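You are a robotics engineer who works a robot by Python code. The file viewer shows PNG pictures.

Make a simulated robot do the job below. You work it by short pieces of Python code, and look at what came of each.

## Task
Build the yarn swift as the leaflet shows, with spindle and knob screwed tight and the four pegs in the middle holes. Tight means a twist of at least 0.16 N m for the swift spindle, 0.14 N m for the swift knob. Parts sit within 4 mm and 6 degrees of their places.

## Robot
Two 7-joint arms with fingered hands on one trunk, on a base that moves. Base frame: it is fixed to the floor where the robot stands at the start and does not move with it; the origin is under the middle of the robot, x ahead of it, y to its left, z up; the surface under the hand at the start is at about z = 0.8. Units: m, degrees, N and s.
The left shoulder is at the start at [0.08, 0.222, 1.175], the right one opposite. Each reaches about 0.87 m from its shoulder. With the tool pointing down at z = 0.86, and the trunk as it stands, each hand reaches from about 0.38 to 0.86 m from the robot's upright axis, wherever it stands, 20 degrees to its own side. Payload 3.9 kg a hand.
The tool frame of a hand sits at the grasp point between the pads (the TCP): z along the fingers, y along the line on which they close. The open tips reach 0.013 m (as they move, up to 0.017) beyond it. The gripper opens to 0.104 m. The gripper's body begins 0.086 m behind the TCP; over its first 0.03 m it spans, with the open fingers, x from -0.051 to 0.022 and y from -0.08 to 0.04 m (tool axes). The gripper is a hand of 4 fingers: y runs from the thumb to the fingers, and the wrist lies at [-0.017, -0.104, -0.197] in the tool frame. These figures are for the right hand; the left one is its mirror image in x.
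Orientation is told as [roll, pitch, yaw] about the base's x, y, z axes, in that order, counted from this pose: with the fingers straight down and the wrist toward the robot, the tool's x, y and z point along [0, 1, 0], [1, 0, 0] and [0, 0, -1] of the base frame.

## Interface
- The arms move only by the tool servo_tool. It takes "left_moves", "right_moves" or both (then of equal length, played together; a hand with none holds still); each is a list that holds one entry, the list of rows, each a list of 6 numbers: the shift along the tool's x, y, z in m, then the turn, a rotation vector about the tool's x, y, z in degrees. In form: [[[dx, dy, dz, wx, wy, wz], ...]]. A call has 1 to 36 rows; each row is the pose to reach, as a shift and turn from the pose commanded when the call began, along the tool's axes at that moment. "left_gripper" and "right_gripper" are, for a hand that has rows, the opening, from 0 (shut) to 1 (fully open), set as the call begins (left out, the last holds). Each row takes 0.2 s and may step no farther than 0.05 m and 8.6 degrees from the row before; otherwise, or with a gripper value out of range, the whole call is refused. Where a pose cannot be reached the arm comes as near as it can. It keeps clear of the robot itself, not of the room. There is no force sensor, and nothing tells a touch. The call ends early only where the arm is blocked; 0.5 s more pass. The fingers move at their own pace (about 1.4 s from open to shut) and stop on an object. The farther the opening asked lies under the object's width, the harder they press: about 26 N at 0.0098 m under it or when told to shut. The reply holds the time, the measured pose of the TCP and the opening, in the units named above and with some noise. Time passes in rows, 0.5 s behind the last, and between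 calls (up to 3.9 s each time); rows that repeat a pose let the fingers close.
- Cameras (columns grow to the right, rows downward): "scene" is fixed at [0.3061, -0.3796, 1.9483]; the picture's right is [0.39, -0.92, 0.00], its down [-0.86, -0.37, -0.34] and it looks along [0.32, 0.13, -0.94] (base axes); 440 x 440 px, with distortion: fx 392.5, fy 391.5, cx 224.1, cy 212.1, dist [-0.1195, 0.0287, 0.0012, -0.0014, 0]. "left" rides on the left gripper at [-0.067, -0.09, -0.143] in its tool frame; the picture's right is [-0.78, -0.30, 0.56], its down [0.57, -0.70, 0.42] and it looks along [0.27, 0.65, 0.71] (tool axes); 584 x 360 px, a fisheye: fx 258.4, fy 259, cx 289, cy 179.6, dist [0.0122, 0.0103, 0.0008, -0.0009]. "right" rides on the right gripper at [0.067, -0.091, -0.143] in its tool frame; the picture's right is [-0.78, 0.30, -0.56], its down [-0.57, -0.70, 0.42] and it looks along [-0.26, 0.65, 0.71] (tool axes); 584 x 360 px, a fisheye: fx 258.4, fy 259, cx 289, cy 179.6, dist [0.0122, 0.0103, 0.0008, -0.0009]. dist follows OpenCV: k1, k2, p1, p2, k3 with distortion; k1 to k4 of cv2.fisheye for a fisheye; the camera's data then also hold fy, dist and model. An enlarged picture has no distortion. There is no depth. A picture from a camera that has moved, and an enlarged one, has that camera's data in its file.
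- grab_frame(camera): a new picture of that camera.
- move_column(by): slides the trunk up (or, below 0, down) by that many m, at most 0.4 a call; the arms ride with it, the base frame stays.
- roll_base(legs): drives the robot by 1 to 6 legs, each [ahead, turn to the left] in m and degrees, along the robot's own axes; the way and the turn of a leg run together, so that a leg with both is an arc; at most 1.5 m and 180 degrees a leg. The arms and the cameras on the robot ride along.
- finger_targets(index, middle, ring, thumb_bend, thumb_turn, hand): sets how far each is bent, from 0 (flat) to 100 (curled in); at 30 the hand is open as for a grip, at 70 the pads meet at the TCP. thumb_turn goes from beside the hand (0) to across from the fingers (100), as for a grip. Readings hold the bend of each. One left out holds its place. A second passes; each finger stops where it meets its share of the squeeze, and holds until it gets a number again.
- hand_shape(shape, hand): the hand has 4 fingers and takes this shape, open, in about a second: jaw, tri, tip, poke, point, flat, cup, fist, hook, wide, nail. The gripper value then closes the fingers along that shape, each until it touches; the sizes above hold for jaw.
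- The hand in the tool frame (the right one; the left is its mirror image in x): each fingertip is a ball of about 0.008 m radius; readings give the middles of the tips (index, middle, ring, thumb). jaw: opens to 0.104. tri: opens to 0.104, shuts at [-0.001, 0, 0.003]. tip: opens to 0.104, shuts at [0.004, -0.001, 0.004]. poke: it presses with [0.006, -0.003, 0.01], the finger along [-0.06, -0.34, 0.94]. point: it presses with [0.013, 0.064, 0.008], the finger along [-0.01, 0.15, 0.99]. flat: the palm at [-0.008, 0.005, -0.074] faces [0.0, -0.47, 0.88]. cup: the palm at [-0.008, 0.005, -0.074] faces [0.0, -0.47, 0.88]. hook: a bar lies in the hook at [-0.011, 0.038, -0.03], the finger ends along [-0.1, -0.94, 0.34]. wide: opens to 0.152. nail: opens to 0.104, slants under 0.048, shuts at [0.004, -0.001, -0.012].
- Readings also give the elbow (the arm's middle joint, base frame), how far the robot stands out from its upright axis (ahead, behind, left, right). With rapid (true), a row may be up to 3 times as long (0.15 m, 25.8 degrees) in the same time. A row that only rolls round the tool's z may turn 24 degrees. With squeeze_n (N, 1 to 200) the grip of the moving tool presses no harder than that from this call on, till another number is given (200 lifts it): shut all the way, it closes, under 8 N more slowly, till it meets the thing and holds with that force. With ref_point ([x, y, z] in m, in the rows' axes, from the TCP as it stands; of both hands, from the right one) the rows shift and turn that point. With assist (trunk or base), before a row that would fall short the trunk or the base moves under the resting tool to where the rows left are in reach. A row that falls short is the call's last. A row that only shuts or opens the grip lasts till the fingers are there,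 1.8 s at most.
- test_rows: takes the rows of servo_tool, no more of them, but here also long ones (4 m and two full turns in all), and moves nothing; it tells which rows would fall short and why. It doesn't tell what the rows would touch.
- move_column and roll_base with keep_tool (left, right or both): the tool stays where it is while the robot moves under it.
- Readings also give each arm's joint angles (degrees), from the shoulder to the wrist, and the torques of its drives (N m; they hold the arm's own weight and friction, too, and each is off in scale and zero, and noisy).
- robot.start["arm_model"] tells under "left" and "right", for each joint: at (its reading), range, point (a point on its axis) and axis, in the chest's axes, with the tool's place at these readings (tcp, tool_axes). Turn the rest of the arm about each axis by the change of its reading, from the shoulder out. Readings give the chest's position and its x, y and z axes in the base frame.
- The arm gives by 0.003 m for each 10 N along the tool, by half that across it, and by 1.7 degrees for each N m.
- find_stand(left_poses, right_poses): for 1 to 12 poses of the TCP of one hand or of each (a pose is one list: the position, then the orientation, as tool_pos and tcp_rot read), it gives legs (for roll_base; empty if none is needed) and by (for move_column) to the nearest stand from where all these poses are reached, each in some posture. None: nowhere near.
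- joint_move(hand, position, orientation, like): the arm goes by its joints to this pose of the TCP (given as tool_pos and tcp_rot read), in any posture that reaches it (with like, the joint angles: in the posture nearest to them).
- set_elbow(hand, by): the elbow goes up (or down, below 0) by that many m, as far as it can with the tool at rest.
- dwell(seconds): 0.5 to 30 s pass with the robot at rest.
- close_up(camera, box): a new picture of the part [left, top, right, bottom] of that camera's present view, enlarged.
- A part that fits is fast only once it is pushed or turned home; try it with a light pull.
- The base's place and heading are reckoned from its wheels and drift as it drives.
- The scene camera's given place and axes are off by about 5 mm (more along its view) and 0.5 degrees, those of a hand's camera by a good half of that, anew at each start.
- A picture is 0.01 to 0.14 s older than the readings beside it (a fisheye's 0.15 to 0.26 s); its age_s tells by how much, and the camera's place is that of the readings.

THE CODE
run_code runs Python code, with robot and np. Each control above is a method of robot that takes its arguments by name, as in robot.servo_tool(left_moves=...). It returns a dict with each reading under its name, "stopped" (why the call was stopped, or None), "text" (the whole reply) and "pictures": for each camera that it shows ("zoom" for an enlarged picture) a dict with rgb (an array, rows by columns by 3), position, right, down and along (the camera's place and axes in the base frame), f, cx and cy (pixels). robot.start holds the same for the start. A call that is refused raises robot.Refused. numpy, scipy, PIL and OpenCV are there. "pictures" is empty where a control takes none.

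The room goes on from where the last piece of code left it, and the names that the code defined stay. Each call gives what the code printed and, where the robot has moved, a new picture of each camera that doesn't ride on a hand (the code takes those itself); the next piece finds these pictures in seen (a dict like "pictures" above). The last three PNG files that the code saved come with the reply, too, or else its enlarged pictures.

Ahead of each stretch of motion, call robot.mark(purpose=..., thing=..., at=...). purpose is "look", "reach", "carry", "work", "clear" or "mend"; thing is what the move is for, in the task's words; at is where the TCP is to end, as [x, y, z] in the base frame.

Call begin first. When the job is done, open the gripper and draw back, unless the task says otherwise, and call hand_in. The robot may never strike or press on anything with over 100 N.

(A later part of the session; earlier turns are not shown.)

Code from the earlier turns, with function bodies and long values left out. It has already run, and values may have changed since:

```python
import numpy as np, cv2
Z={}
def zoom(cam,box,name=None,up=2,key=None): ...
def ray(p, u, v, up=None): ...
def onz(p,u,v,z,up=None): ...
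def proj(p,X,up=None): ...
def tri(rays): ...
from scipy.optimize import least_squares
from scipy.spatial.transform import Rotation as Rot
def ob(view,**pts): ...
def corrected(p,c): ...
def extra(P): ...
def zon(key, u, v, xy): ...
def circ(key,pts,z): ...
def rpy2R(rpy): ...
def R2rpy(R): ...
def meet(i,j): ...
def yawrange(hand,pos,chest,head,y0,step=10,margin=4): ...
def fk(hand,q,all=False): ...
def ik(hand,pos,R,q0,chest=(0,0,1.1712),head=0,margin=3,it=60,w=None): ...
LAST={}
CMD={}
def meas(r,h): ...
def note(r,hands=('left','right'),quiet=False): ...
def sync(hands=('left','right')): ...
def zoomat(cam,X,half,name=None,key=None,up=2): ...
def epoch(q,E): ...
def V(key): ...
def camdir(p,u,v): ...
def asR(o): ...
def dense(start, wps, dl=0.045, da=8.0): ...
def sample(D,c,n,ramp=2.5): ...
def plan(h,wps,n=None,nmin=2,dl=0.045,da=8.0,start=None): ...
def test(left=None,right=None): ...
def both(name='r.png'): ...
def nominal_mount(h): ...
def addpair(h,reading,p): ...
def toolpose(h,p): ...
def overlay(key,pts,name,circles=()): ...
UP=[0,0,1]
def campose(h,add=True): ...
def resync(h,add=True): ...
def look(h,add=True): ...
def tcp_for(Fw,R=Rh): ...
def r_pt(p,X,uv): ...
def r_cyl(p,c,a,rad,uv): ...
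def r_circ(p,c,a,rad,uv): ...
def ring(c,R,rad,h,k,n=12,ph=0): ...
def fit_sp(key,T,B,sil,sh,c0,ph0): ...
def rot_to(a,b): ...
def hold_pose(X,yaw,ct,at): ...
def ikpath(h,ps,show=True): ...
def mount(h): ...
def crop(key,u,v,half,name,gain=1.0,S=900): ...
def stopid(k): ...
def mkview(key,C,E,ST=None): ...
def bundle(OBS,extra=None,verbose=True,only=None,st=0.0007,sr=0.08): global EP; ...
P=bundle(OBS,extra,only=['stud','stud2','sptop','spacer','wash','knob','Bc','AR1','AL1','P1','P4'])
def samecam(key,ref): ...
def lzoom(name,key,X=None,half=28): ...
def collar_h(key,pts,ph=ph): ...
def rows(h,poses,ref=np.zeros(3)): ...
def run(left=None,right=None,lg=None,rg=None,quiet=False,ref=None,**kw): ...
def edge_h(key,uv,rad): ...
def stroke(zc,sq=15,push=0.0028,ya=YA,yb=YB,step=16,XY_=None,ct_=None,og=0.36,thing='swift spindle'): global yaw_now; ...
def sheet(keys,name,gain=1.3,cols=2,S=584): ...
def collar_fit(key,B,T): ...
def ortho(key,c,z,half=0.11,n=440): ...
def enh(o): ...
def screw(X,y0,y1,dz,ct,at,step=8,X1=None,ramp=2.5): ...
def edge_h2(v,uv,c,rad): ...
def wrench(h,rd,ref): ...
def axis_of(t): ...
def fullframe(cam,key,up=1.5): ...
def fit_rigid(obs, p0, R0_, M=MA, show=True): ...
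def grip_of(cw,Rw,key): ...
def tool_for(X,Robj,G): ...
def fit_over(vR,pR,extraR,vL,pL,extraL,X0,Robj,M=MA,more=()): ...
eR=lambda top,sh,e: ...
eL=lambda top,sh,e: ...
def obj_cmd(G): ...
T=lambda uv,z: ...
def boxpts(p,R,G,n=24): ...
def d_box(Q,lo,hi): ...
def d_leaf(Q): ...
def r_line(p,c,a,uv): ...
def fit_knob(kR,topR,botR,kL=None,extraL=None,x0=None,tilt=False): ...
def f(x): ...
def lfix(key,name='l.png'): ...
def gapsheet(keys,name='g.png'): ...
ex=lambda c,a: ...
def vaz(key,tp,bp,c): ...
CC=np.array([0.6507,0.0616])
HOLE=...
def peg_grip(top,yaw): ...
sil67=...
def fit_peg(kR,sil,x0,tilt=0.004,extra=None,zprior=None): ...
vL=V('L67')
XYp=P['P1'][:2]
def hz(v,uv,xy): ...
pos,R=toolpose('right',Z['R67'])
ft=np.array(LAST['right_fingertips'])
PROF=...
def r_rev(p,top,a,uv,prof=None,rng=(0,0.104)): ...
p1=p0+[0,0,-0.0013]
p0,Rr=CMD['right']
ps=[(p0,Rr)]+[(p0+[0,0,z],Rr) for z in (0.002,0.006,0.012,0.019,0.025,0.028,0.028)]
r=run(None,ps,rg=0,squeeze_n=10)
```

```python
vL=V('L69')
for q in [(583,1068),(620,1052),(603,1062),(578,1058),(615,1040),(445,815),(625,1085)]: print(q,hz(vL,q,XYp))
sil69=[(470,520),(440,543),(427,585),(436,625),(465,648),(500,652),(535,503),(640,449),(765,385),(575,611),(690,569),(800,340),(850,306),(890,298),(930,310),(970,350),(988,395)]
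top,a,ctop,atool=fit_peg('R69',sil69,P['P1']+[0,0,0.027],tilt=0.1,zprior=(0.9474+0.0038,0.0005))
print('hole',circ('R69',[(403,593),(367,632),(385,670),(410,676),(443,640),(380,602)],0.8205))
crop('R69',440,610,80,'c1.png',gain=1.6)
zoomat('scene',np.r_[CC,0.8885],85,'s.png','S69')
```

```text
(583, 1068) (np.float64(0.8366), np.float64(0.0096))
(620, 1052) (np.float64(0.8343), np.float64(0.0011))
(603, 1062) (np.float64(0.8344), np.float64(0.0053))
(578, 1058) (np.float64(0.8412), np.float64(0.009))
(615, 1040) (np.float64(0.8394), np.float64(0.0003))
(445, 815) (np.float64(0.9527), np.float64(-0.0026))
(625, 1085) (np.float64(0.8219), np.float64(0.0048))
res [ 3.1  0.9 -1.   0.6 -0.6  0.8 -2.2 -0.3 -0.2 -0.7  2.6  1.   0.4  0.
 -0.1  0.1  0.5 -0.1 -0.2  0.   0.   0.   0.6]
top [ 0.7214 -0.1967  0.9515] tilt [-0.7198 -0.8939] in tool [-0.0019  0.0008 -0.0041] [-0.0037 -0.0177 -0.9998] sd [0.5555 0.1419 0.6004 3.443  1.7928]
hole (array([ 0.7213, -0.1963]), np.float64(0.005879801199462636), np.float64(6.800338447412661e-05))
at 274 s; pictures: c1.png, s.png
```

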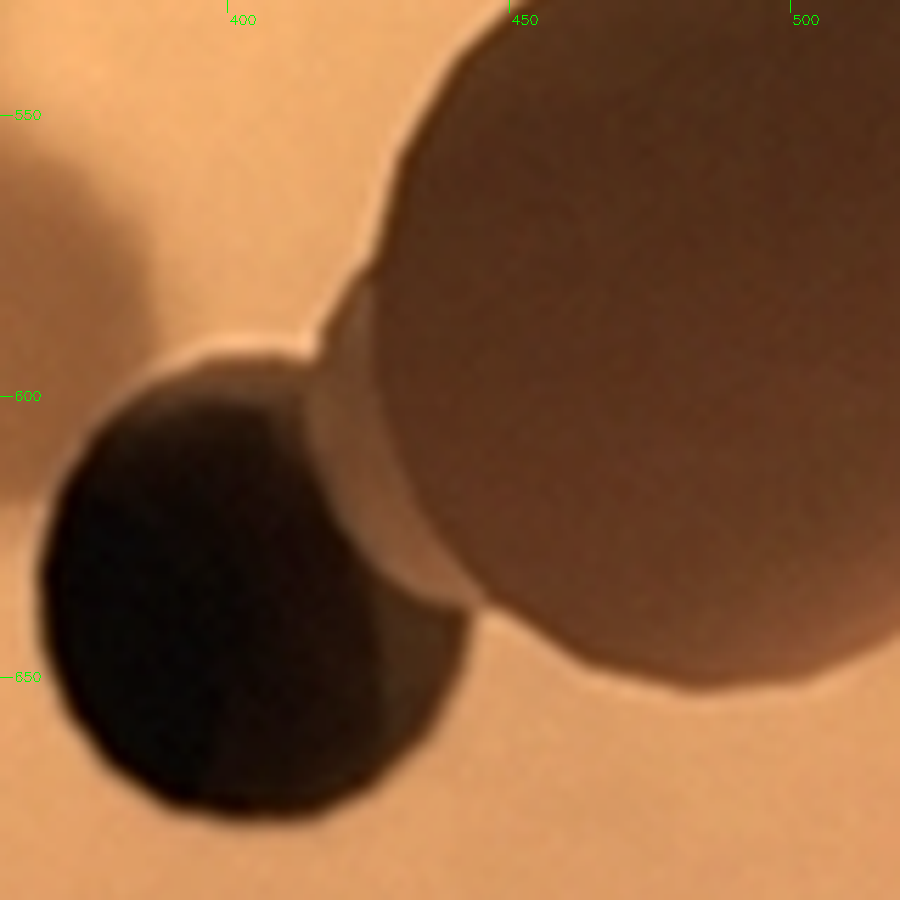

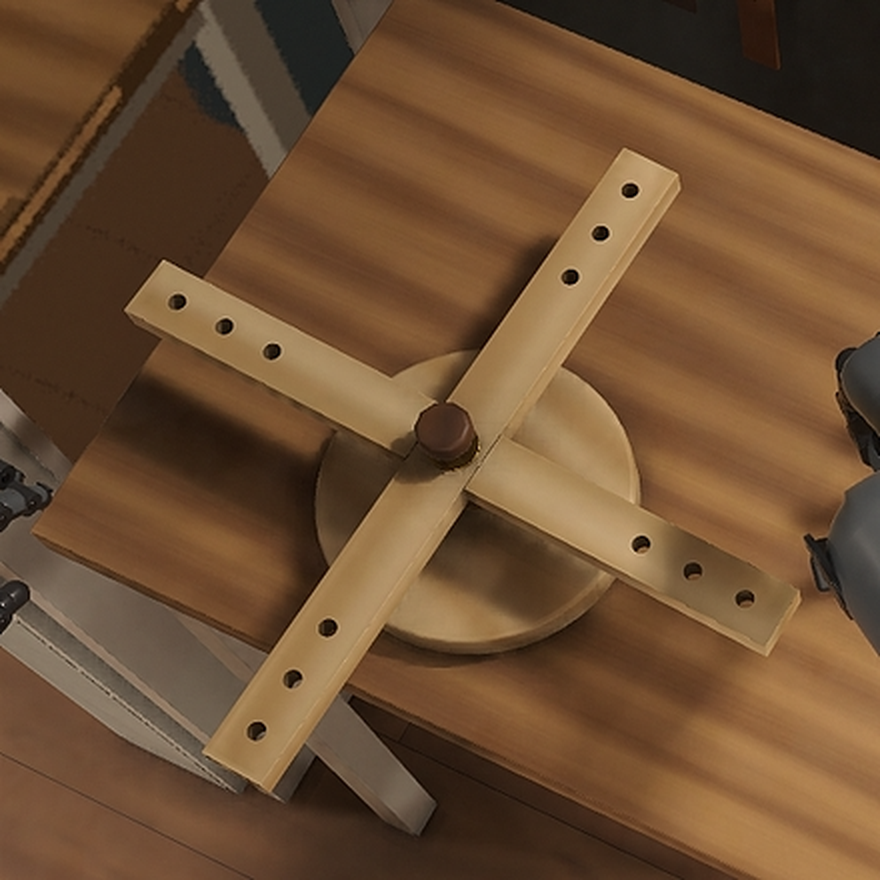

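```python
vS=V('S69')
for k,q in (('F',(600,233)),('L',(224,326)),('N',(292,679)),('R',(693,571))):
    X=onz(vS,*q,0.8885); print(k,X,(X-HOLE[k])*1000); HOLE[k]=X
PL=0.118
ctip=ctop-PL*atool; apeg=atool.copy(); print(ctip)
Xh=HOLE['L']+[0.0008,0.0006,0.007]
pe,Re=hold_pose(Xh,55,ctip,apeg)
p0,Rr=CMD['right']
path=plan('right',[(p0+[-0.001,0.008,0.035],45),([0.716,-0.14,1.022],47),([0.71,-0.04,1.044],49),([0.70,0.07,1.048],52),(pe+[0.008,-0.04,0.028],Re),(pe+[0,-0.003,0.008],Re)],dl=0.04)+[(pe+[0,0,0.001],Re),(pe,Re),(pe,Re)]
for q in path: print(np.round(q[0],4),np.round(R2rpy(q[1]),1))
t=test(None,path)
def holeviews(k,n,dz=0.008):
    zoomat('right',HOLE[k]+[0,0,dz],22,'r.png','R%d'%n)
    zoomat('left',HOLE[k]+[0,0,0.016],24,'l.png','L%d'%n)
    zoomat('scene',HOLE[k]+[0,0,0.02],14,'s.png','S%d'%n)
if 'every row is in reach' in t['text']:
    robot.mark(purpose='carry',thing='swift peg',at=[float(x) for x in pe])
    r=run(None,path); look('right'); print(r['right_fingertips'])
    holeviews('L',70)
```

```text
F [0.8152 0.0461 0.8885] [-0.0214  0.2936 -0.    ]
L [0.6667 0.2272 0.8885] [ 0.2009  1.0413 -0.    ]
N [0.4853 0.0776 0.8885] [-0.8388  0.1959 -0.    ]
R [ 0.6347 -0.1035  0.8885] [-0.1397 -0.5206 -0.    ]
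[-0.0014  0.0029  0.1139]
[ 0.7202 -0.1932  0.9577] [ 0.  0. 45.]
[ 0.7194 -0.1865  0.9813] [ 0.  0. 45.]
[ 0.7176 -0.1627  1.0089] [ 0.  0. 46.]
[ 0.7154 -0.13    1.0258] [ 0.   0.  47.3]
[ 0.7133 -0.0945  1.0359] [ 0.  0. 48.]
[ 0.7112 -0.0581  1.0423] [ 0.   0.  48.6]
[ 0.7086 -0.0213  1.0451] [ 0.   0.  49.5]
[0.7057 0.0155 1.0469] [ 0.   0.  50.5]
[0.7021 0.0523 1.0479] [ 0.   0.  51.5]
[0.697  0.0889 1.0477] [-0.   0.1 52.5]
[0.6892 0.125  1.0456] [-0.1  0.4 53.7]
[0.6802 0.1607 1.0418] [-0.2  0.8 54.6]
[0.6718 0.1961 1.0352] [-0.2  1.  55. ]
[0.6673 0.2171 1.0235] [-0.2  1.  55. ]
[0.6655 0.2252 1.0174] [-0.2  1.  55. ]
[0.6655 0.2282 1.0104] [-0.2  1.  55. ]
[0.6655 0.2282 1.0094] [-0.2  1.  55. ]
[0.6655 0.2282 1.0094] [-0.2  1.  55. ]
TEST every row is in reach
right fingertips at the last pose, as now bent (base frame): [[0.665, 0.241, 1.005], [0.681, 0.231, 1.005], [0.687, 0.207, 1.074], [0.655, 0.213, 1.008]]
t 277.7 stopped None
  right [0.665, 0.2277, 1.0109] [-0.1, 0.9, 55.0] w 0.0132 elbow [0.5441, -0.207, 1.2497] q [100.7, 24.4, -85.1, 97.6, 74.0, -50.4, 48.6] tq [16.0, 5.63, 9.27, -1.05, -1.12, 0.68, 0.25]
right cam-derived [0.6655 0.2281 1.0111] [-0.1654  0.8874 55.0953] minus cmd [-0.0598 -0.0253  1.6746] [ 0.1307 -0.0358  0.0964]
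[[0.0077, 0.0118, 0.0036], [-0.0106, 0.0121, 0.0037], [-0.0303, -0.0052, -0.0636], [0.0002, -0.0161, 0.002]]
at 278 s; pictures: scene, r.png, l.png, s.png
```

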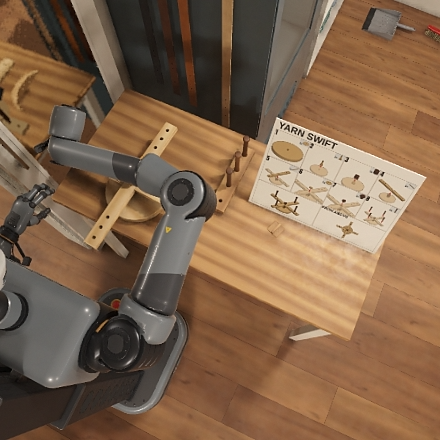

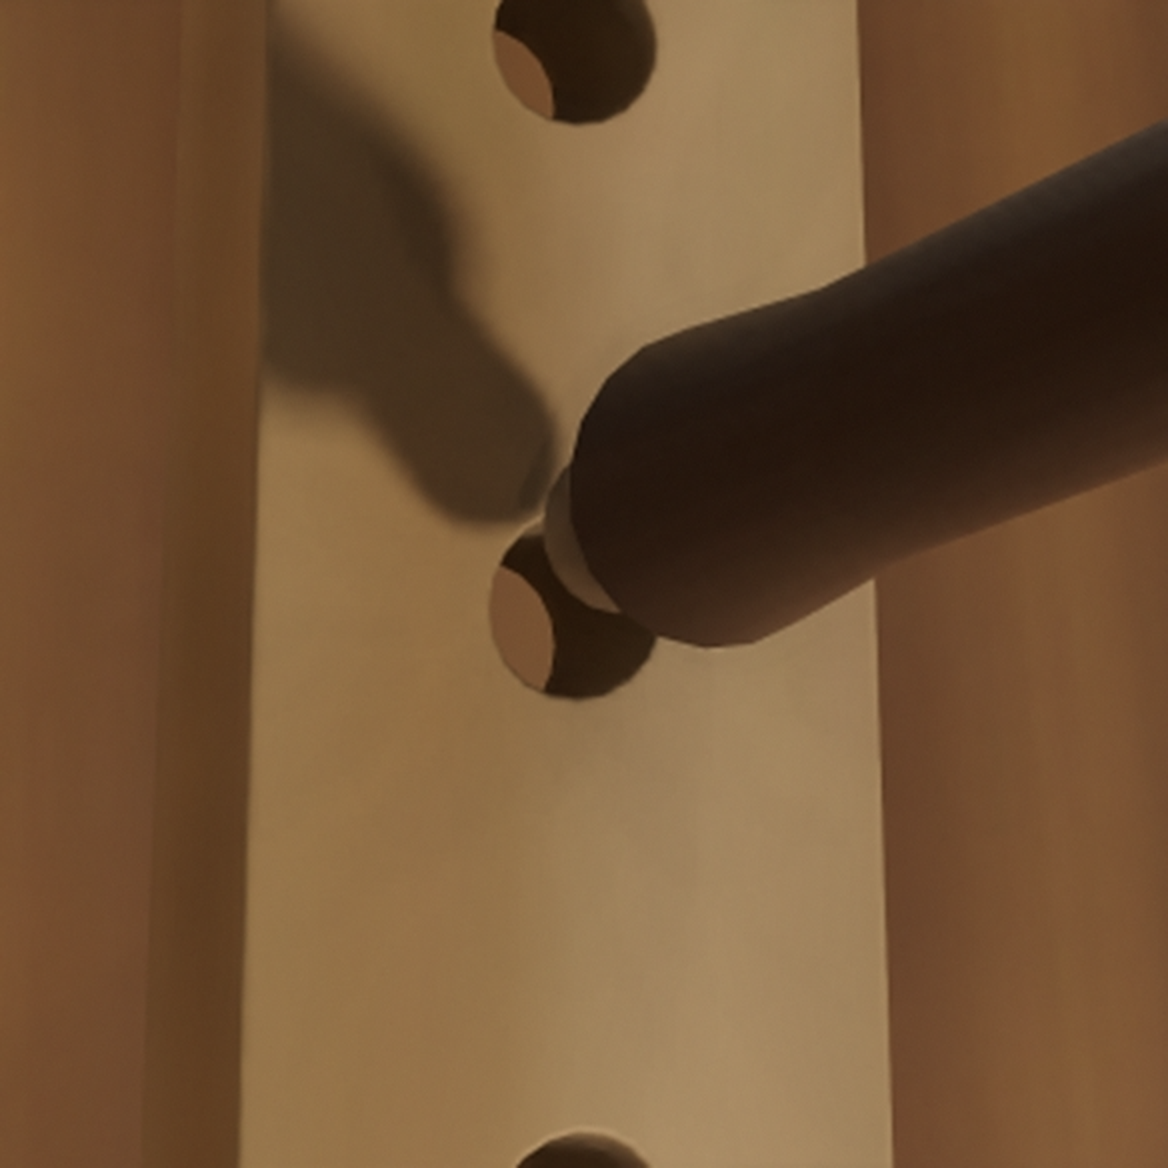

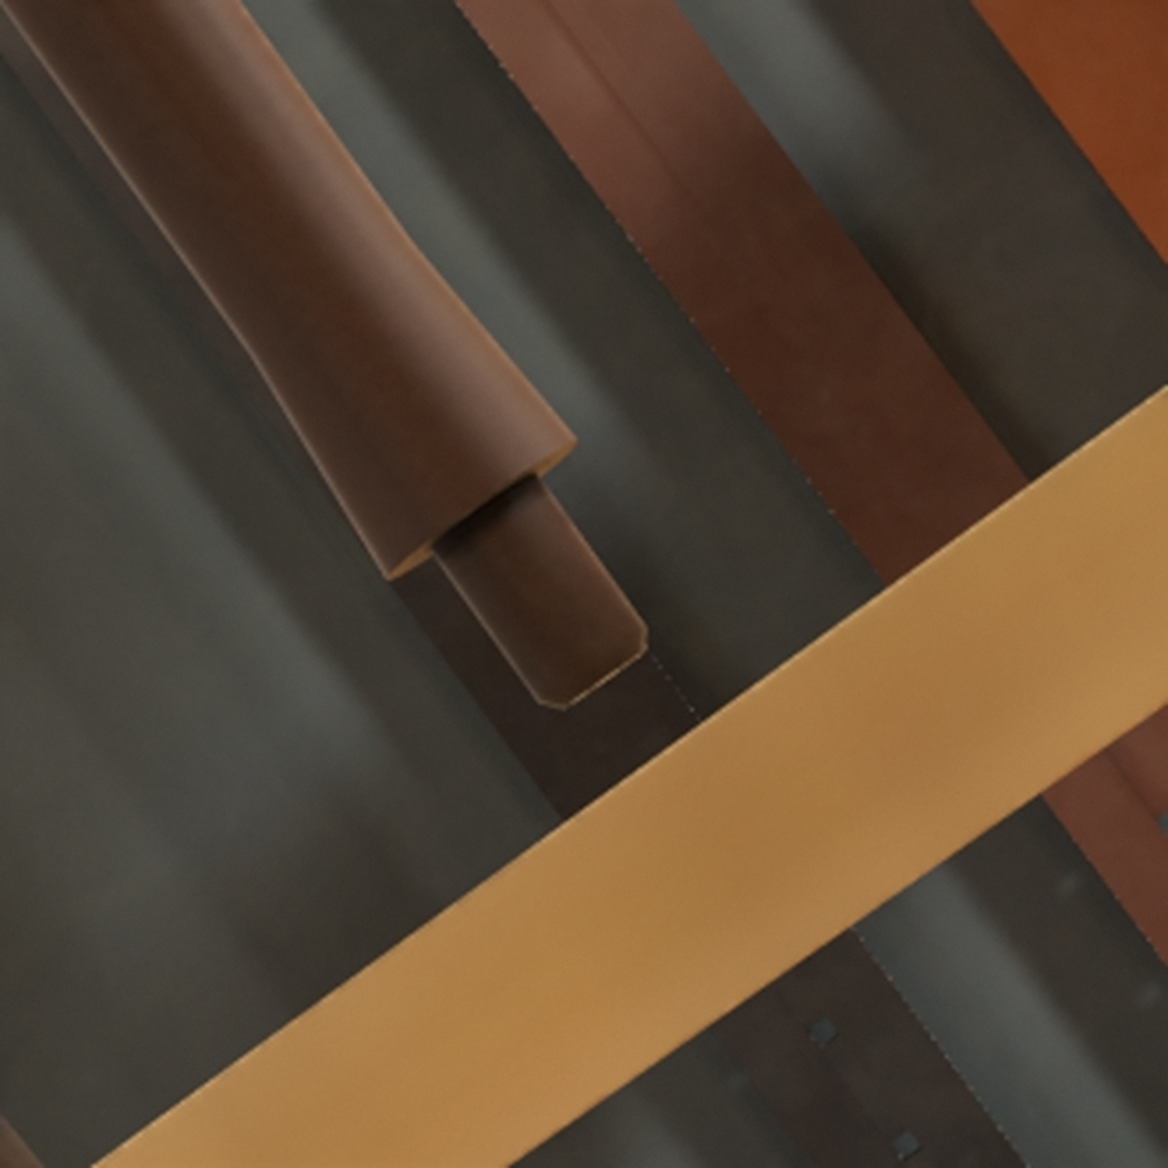

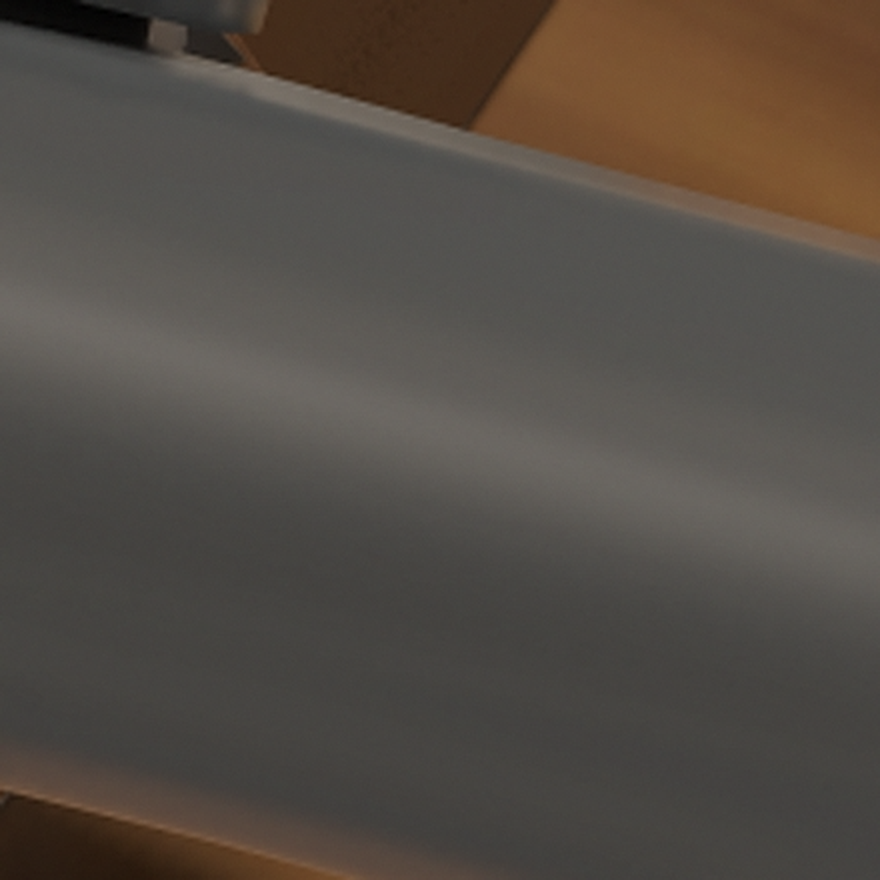

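```python
vL=V('L70'); xy=HOLE['L'][:2]
for q in [(0,30),(250,350),(388,581),(436,556),(540,703),(562,710),(243,0),(410,238),(577,440),(540,477),(647,632),(645,652)]: print(q,hz(vL,q,xy))
for q in [(95,1165),(700,720),(1168,383)]: print('arm',hz(vL,q,xy-[0.02,0]))
```

```text
(0, 30) (np.float64(0.9653), np.float64(0.0095))
(250, 350) (np.float64(0.9338), np.float64(0.0085))
(388, 581) (np.float64(0.9131), np.float64(0.0104))
(436, 556) (np.float64(0.9125), np.float64(0.0063))
(540, 703) (np.float64(0.8987), np.float64(0.0065))
(562, 710) (np.float64(0.8973), np.float64(0.0055))
(243, 0) (np.float64(0.9555), np.float64(-0.0067))
(410, 238) (np.float64(0.9332), np.float64(-0.0062))
(577, 440) (np.float64(0.9132), np.float64(-0.0073))
(540, 477) (np.float64(0.9126), np.float64(-0.0035))
(647, 632) (np.float64(0.8983), np.float64(-0.0031))
(645, 652) (np.float64(0.8971), np.float64(-0.0021))
arm (np.float64(0.8896), np.float64(0.0516))
arm (np.float64(0.8902), np.float64(-0.0021))
arm (np.float64(0.89), np.float64(-0.0412))
at 278 s; pictures: none, as the robot has not moved
```

```python
PL=0.1188
PROF=np.array([(0,0.007),(0.0006,0.008),(0.0022,0.0100),(0.0035,0.0103),(0.0082,0.0103),(0.018,0.0073),(0.0826,0.00735),(0.103,0.00885),(0.1031,0.00485),(0.1176,0.00485),(0.1188,0.0038)])
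def fit_ins(n,k,silR,holeR,silL=(),hL=None,tipL=None,a0=UP):
    """tip of the peg against the hole; hL = height of the tip over the arm, read from the side view"""
    vR=V('R%d'%n); vL=V('L%d'%n) if len(silL) else None
    def f(x):
        tip=x[:3]; a=np.r_[x[3:5],1]; a/=np.linalg.norm(a); H=np.r_[x[5:7],0.8885]; dl=x[7:10]; o=[]
        for q in silR: o+=r_rev(vR,tip+a*PL,a,q,rng=(0,PL))
        for q in holeR: o+=r_circ(vR,H,UP,0.00555,q)
        for q in silL: o+=r_rev(vL,tip+dl+a*PL,a,q,rng=(0,PL))
        if tipL is not None: o+=r_pt(vL,tip+dl,tipL)
        return np.r_[np.array(o)/0.15,dl/0.002,x[3:5]/0.05,(tip[2]-0.8885-hL[0])/hL[1]]
    s=least_squares(f,np.r_[HOLE[k]+[0,0,hL[0]],0,0,HOLE[k][:2],0,0,0],x_scale=0.001,loss='soft_l1'); x=s.x
    C=np.linalg.inv(s.jac.T@s.jac); Jd=np.zeros((2,10)); Jd[:,:2]=np.eye(2); Jd[:,5:7]=-np.eye(2)
    pos,R=toolpose('right',Z['R%d'%n]); a=np.r_[x[3:5],1]; a/=np.linalg.norm(a)
    print('res',np.round(s.fun,1)); print('tip',x[:3],'tilt',np.degrees(x[3:5]),np.degrees(np.sqrt(np.diag(C)[3:5])),'hole',x[5:7],'rel',(x[:2]-x[5:7])*1000,'sd',np.sqrt(np.diag(Jd@C@Jd.T))*1000,'dl',x[7:]*1000,'in tool',R.T@(x[:3]-pos),R.T@a)
    return x[:3]-np.r_[x[5:7],0.8885],a,R.T@(x[:3]-pos),R.T@a
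silR=[(560,477),(545,520),(552,565),(580,598),(612,612),(645,345),(605,382),(577,435),(571,490),(585,560),(620,612),(660,637),(705,647),(755,642),(820,289),(1000,202),(1160,126),(878,576),(1020,521),(1160,464)]
holeR=[(490,610),(497,565),(515,538),(505,660),(545,693),(580,700),(625,683),(652,648)]
rel,a,ctip,apeg=fit_ins(70,'L',silR,holeR,silL=[(0,30),(250,350),(460,590),(530,689),(243,0),(410,238),(565,513),(637,617)],hL=(0.0072,0.0002),tipL=(604,681))
```

```text
res [  0.5   0.1   0.1  -0.2   0.4   1.7   0.8   0.5  -6.  -11.6   0.2   0.3
  -0.1   0.4   1.2   0.7  -0.    0.8   2.2   0.6  -0.2   0.5   0.4  -0.1
  -0.3   0.4   0.5   0.    9.4   0.5   0.9   0.8   1.7   0.7   0.7   0.2
   0.3   0.1  -8.7   1.6  -0.    0.1  -0.3  -0.3   0.2]
tip [0.6684 0.2289 0.8957] tilt [-0.8996 -0.8308] [0.4727 0.1593] hole [0.6685 0.2257] rel [-0.1294  3.1687] sd [0.1597 0.1153] dl [ 3.1328 -0.0025  0.2982] in tool [-0.0016  0.0041  0.1153] [ 0.0017 -0.0364 -0.9993]
at 278 s; pictures: none, as the robot has not moved
```

```python
def r_side(p,top,a,uv):
    o,d=ray(p,*uv); n=np.cross(d,a); m=np.cross(n,d); s=-((o-top)@m)/(a@m)
    return [(abs((top-o)@n)/np.linalg.norm(n)-np.interp(s,PROF[:,0],PROF[:,1]))*1000]
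def fit_ins(n,k,silR,holeR,silL=(),hL=None,tipL=None,a0=UP):
    vR=V('R%d'%n); vL=V('L%d'%n) if len(silL) else None
    def f(x):
        tip=x[:3]; a=np.r_[x[3:5],1]; a/=np.linalg.norm(a); H=np.r_[x[5:7],0.8885]; dl=x[7:10]; o=[]
        for q in silR: o+=r_rev(vR,tip+a*PL,a,q,rng=(0,PL))
        for q in holeR: o+=r_circ(vR,H,UP,0.00555,q)
        for q in silL: o+=r_side(vL,tip+dl+a*PL,a,q)
        if tipL is not None: o+=r_pt(vL,tip+dl,tipL)
        return np.r_[np.array(o)/0.15,dl/0.002,x[3:5]/0.05,(tip[2]-0.8885-hL[0])/hL[1]]
    s=least_squares(f,np.r_[HOLE[k]+[0,0,hL[0]],0,0,HOLE[k][:2],0,0,0],x_scale=0.001,loss='soft_l1'); x=s.x
    C=np.linalg.inv(s.jac.T@s.jac); Jd=np.zeros((2,10)); Jd[:,:2]=np.eye(2); Jd[:,5:7]=-np.eye(2)
    pos,R=toolpose('right',Z['R%d'%n]); a=np.r_[x[3:5],1]; a/=np.linalg.norm(a)
    print('res',np.round(s.fun,1)); print('tip',x[:3],'tilt',np.degrees(x[3:5]),np.degrees(np.sqrt(np.diag(C)[3:5])),'hole',x[5:7],'rel',(x[:2]-x[5:7])*1000,'sd',np.sqrt(np.diag(Jd@C@Jd.T))*1000,'dl',x[7:]*1000,'in tool',R.T@(x[:3]-pos),R.T@a)
    return x[:3]-np.r_[x[5:7],0.8885],a,R.T@(x[:3]-pos),R.T@a
silR=[q for q in silR if q not in [(585,560),(620,612)]]
rel,a,ctip,apeg=fit_ins(70,'L',silR,holeR,silL=[(100,150),(250,350),(460,590),(530,689),(243,0),(410,238),(565,513),(637,617)],hL=(0.0072,0.0002),tipL=(604,681))
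print('top in tool',ctip+PL*apeg)
```

```text
res [ 0.5  0.1  0.1 -0.3  0.4  1.6  0.5 -0.1 -6.  -0.2 -0.4  0.3  1.1  0.6
 -0.2  0.8  2.   0.4 -0.2  0.5  0.4 -0.1 -0.3  0.4  0.5  0.   3.7 -0.
  0.  -0.   0.6 -0.1  0.5 -0.2  0.   0.3 -0.  -0.5  0.   0.7 -0.4 -0.3
  0.3]
tip [0.6684 0.2289 0.8958] tilt [-1.2733 -0.9363] [0.4361 0.128 ] hole [0.6685 0.2257] rel [-0.1194  3.1709] sd [0.1597 0.1174] dl [-1.0821  0.0375  1.4406] in tool [-0.0016  0.0041  0.1153] [ 0.006  -0.0416 -0.9991]
top in tool [-0.0009 -0.0009 -0.0034]
at 278 s; pictures: none, as the robot has not moved
```

```python
def insert_path(rel,a,ctip,depths,fr=(0.6,1.0)):
    p0,Rr=CMD['right']; X0=p0+Rr@ctip; Rn=rot_to(a,UP)@Rr; rv=Rot.from_matrix(Rn@Rr.T).as_rotvec(); ps=[]
    for i,h in enumerate(depths):
        s=fr[i] if i<len(fr) else 1.0
        R=Rot.from_rotvec(rv*s).as_matrix()@Rr; X=X0+np.r_[-rel[:2]*s,h-rel[2]]
        ps.append((X-R@ctip,R))
    return ps
ps=insert_path(rel,a,ctip,[0.0062,0.0045,0.0025,0.0005,-0.002,-0.0045,-0.005])
robot.mark(purpose='carry',thing='swift peg',at=[float(x) for x in ps[-1][0]])
r=run(None,ps,ref=ctip); look('right')
zoomat('right',HOLE['L']+[0,0,0.008],22,'r.png','R71'); zoomat('left',HOLE['L']+[0,0,0.016],24,'l.png','L71')
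```

```text
t 279.3 stopped None
  right [0.6663, 0.2254, 0.998] [0.2, 2.3, 55.0] w 0.0133 elbow [0.5443, -0.201, 1.247] q [100.7, 23.6, -86.3, 96.3, 75.4, -49.9, 47.6] tq [16.48, 5.82, 9.18, -1.16, -0.99, 0.59, 0.19]
right cam-derived [0.6665 0.2254 0.998 ] [ 0.2263  2.2866 55.1441] minus cmd [-1.712  -1.5163  0.8164] [ 0.1453 -0.1855  0.1333]
at 279 s; pictures: scene, r.png, l.png
```

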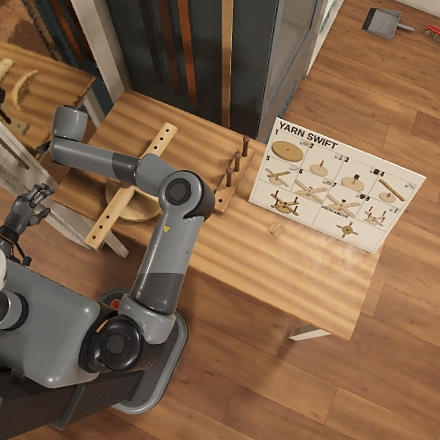

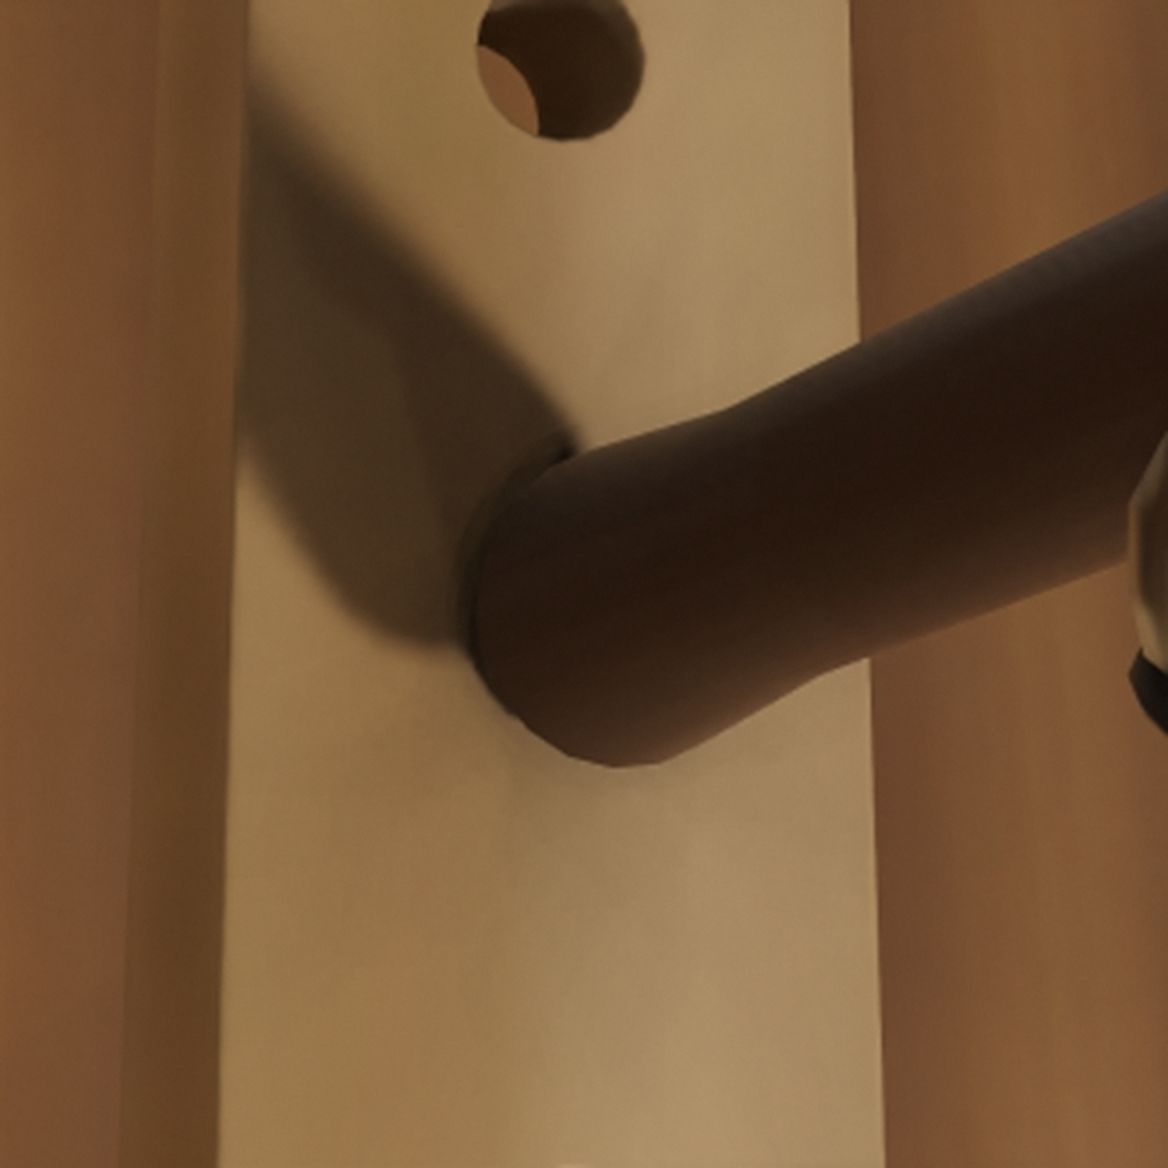

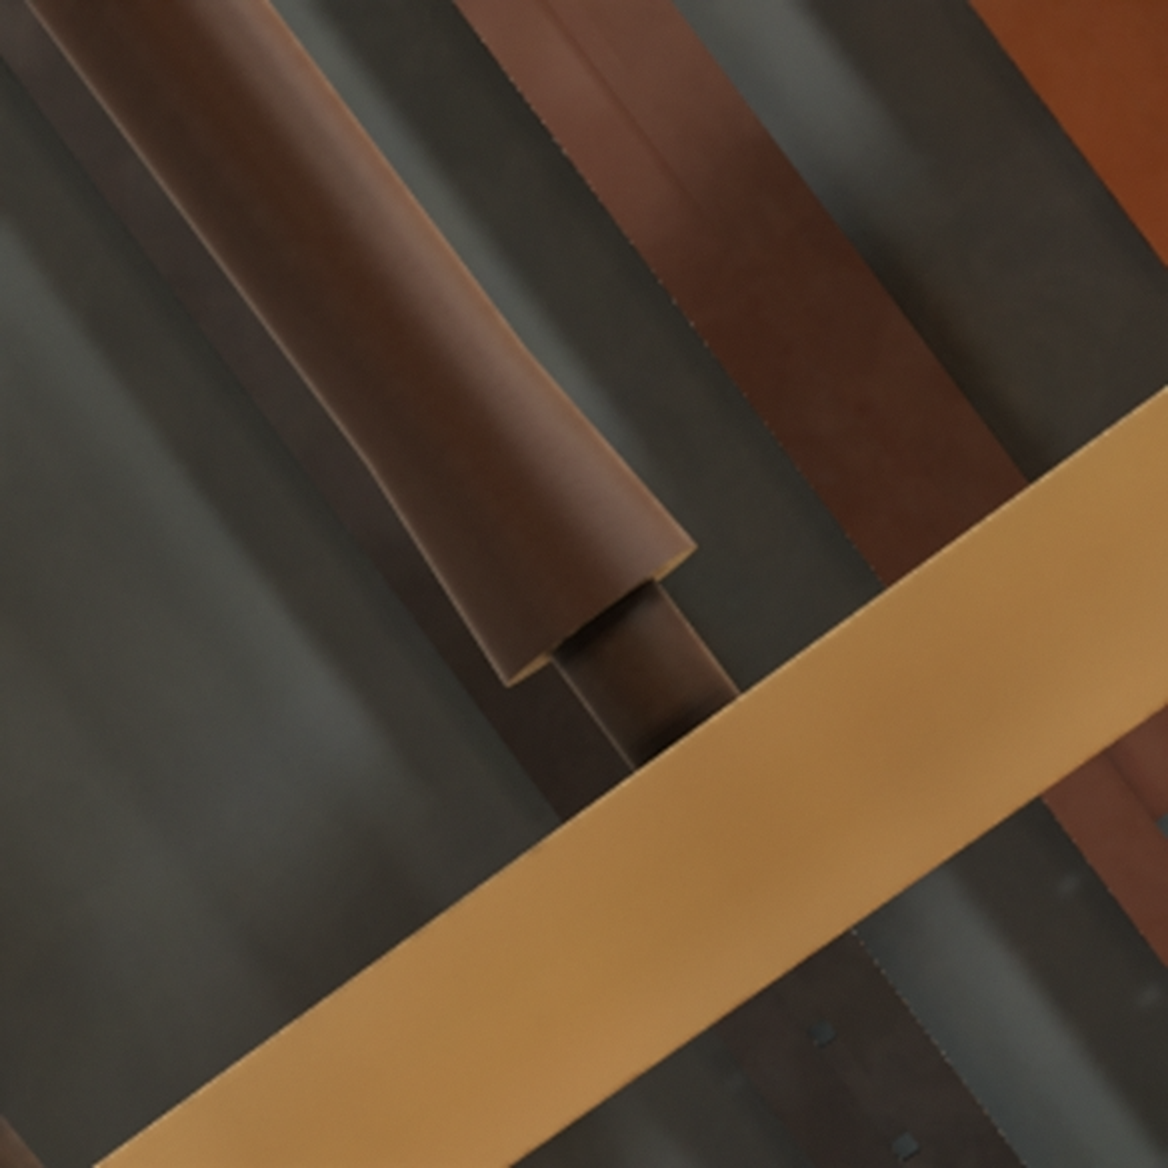

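```python
p0,Rr=CMD['right']
ps=[(p0+[0,0,-z],Rr) for z in (0.0025,0.006,0.009,0.0112,0.0128,0.0128)]
robot.mark(purpose='work',thing='swift peg',at=[float(x) for x in ps[-1][0]])
r=run(None,ps); look('right')
zoomat('right',HOLE['L']+[0,0,0.008],22,'r.png','R72'); zoomat('left',HOLE['L']+[0,0,0.016],24,'l.png','L72')
```

```text
t 280.6 stopped None
  right [0.6679, 0.225, 0.9861] [0.1, 2.3, 55.0] w 0.0126 elbow [0.5436, -0.2034, 1.2377] q [99.5, 22.9, -87.2, 95.9, 73.8, -49.0, 48.1] tq [16.0, 4.91, 8.89, -1.13, -0.99, 0.6, 0.22]
right cam-derived [0.6688 0.2257 0.9859] [ 0.1306  2.2977 55.1452] minus cmd [ 0.5698 -1.1708  1.5109] [ 0.0815 -0.2575  0.1384]
at 281 s; pictures: scene, r.png, l.png
```

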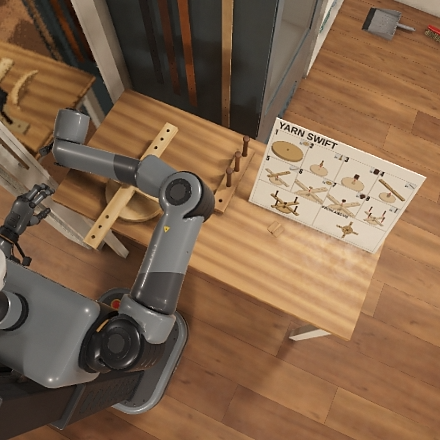

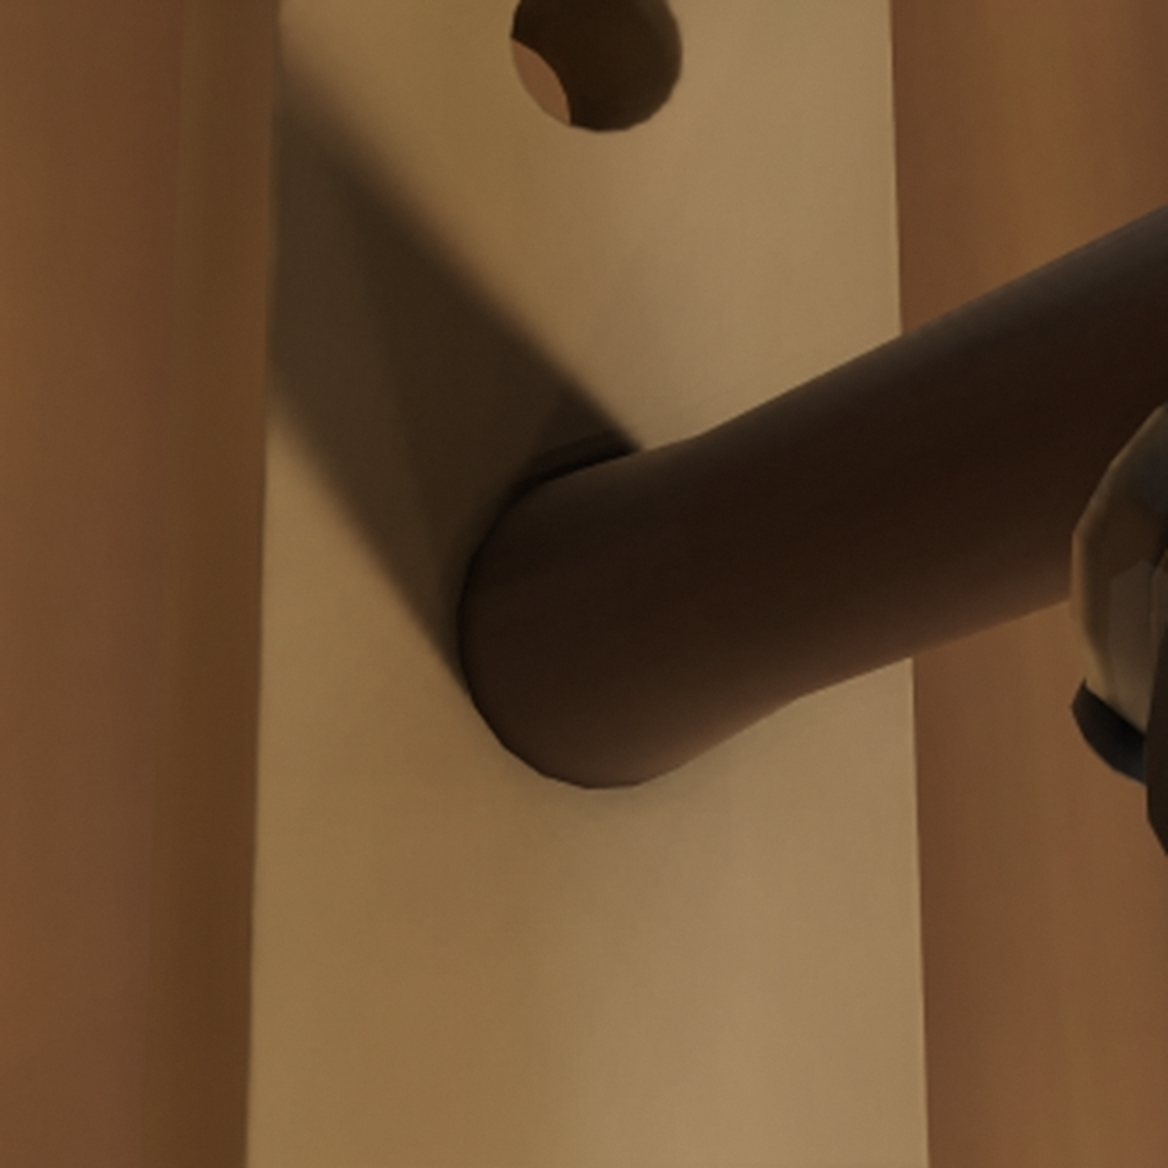

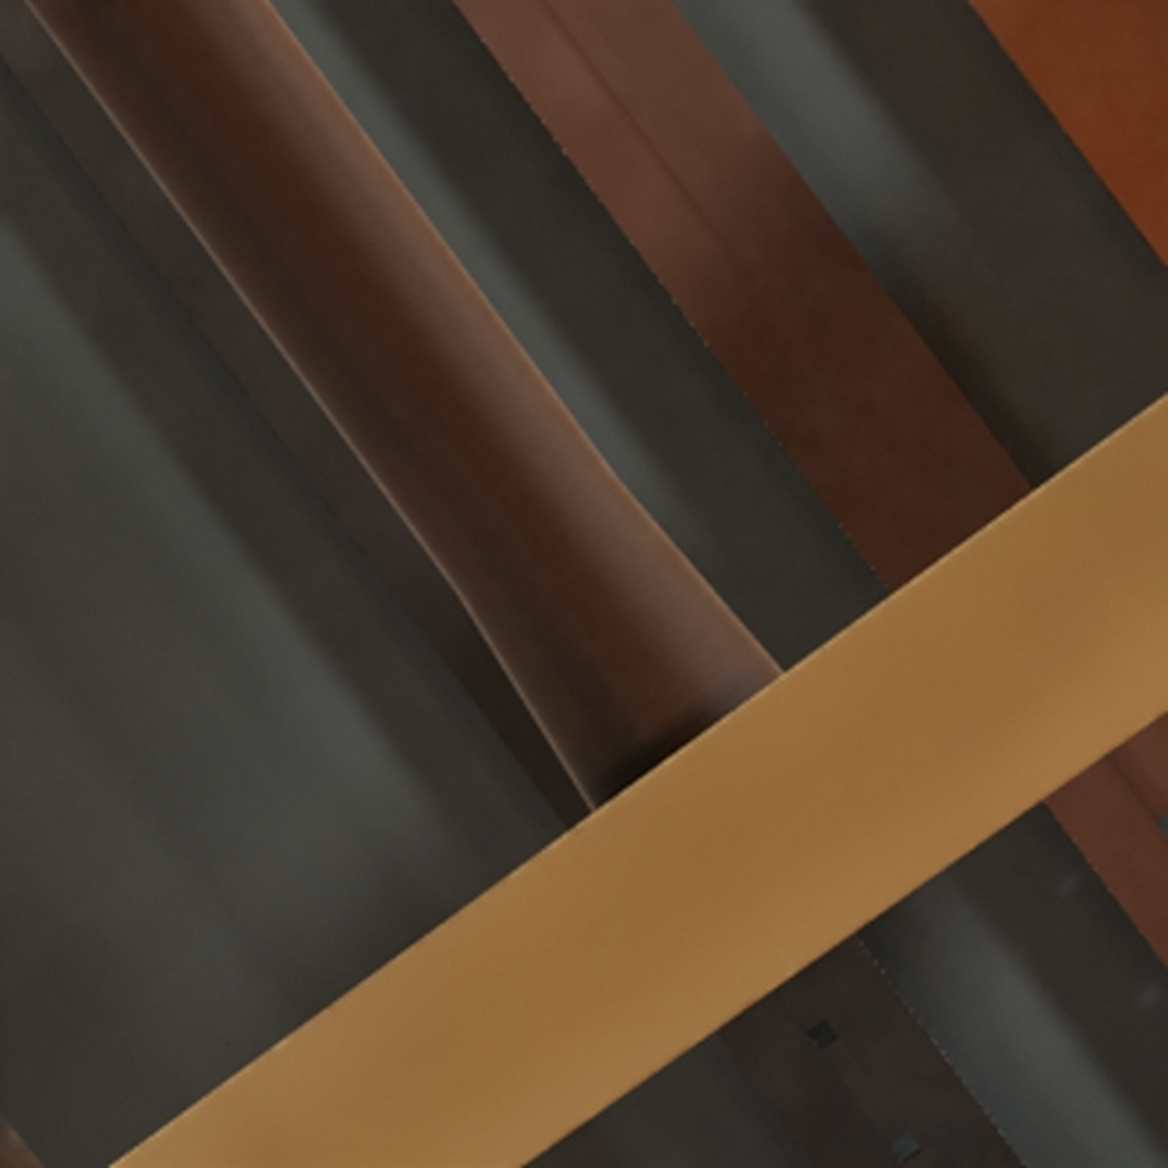

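```python
def to_next_peg(pk,yaw,vias,n):
    p0,Rr=CMD['right']; G,Rg=peg_grip(P[pk],yaw); G=G-[0,0,0.0011]
    first=[(p0+[0,0,0.008],Rr),(p0+[0,0,0.024],Rr)]
    path=first+plan('right',vias(p0,G)+[(G+[0,0,0.02],yaw),(G+[0,0,0.004],yaw)],start=first[-1],dl=0.042)+[(G,Rg),(G,Rg)]
    for q in path: print(np.round(q[0],4),np.round(R2rpy(q[1]),1))
    t=test(None,path)
    if 'every row is in reach' not in t['text']: return
    robot.mark(purpose='clear',thing='swift peg',at=[float(x) for x in first[-1][0]])
    r=run(None,[CMD['right']],rg=0.38,quiet=True)
    robot.mark(purpose='reach',thing='swift peg',at=[float(x) for x in G])
    r=run(None,path); look('right'); print(r['right_fingertips'])
    zoomat('right',P[pk]-[0,0,0.03],62,'r.png','R%d'%n)
    zoomat('left',P[pk],11,'l.png','L%d'%n)
    zoomat('scene',np.r_[CC,0.8885],85,'s.png','S%d'%n)
to_next_peg('P2',45,lambda p0,G:[(p0+[0.012,-0.04,0.046],54),([0.725,0.03,1.03],50),([0.765,-0.13,0.995],46),(G+[-0.003,0.013,0.046],45)],73)
```

```text
[0.6682 0.2269 0.9924] [ 0.3  2.5 55. ]
[0.6682 0.2269 1.0084] [ 0.3  2.5 55. ]
[0.6708 0.2184 1.0155] [ 0.2  1.7 54.8]
[0.6776 0.1958 1.0291] [ 0.   0.2 54.2]
[0.6892 0.1563 1.0304] [ 0.   0.  53.2]
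[0.7007 0.1168 1.0303] [ 0.   0.  52.2]
[0.7121 0.0771 1.0302] [ 0.   0.  51.2]
[0.723  0.0374 1.03  ] [ 0.   0.  50.2]
[ 0.7335 -0.0024  1.0278] [ 0.   0.  49.2]
[ 0.7435 -0.0418  1.0209] [ 0.   0.  48.1]
[ 0.753  -0.0807  1.011 ] [ 0.   0.  47.1]
[ 0.7623 -0.119   0.9988] [ 0.   0.  46.2]
[ 0.7713 -0.1565  0.9844] [ 0.   0.  45.4]
[ 0.7788 -0.1884  0.9603] [ 0.  0. 45.]
[ 0.7808 -0.1972  0.9351] [ 0.  0. 45.]
[ 0.7808 -0.1972  0.9237] [ 0.  0. 45.]
[ 0.7808 -0.1972  0.9197] [ 0.  0. 45.]
[ 0.7808 -0.1972  0.9197] [ 0.  0. 45.]
TEST every row is in reach
right fingertips at the last pose, as now bent (base frame): [[0.783, -0.184, 0.915], [0.796, -0.198, 0.916], [0.798, -0.223, 0.983], [0.768, -0.209, 0.916]]
t 286.0 stopped None
  right [0.7799, -0.1977, 0.9186] [0.4, 0.2, 45.3] w 0.039 elbow [0.4307, -0.4494, 1.223] q [78.4, 76.3, -88.2, 107.2, 93.6, -34.5, 0.7] tq [15.51, 4.89, 8.88, -0.21, -0.72, 0.85, 0.27]
right cam-derived [ 0.7818 -0.198   0.9194] [ 0.2436  0.1412 45.2668] minus cmd [ 0.9952 -0.8453 -0.3073] [0.0718 0.2722 0.2665]
[[0.0088, 0.0271, 0.0039], [-0.0107, 0.0286, 0.0041], [-0.03, -0.007, -0.0542], [-0.0001, -0.0279, 0.0027]]
at 286 s; pictures: scene, r.png, l.png, s.png
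```

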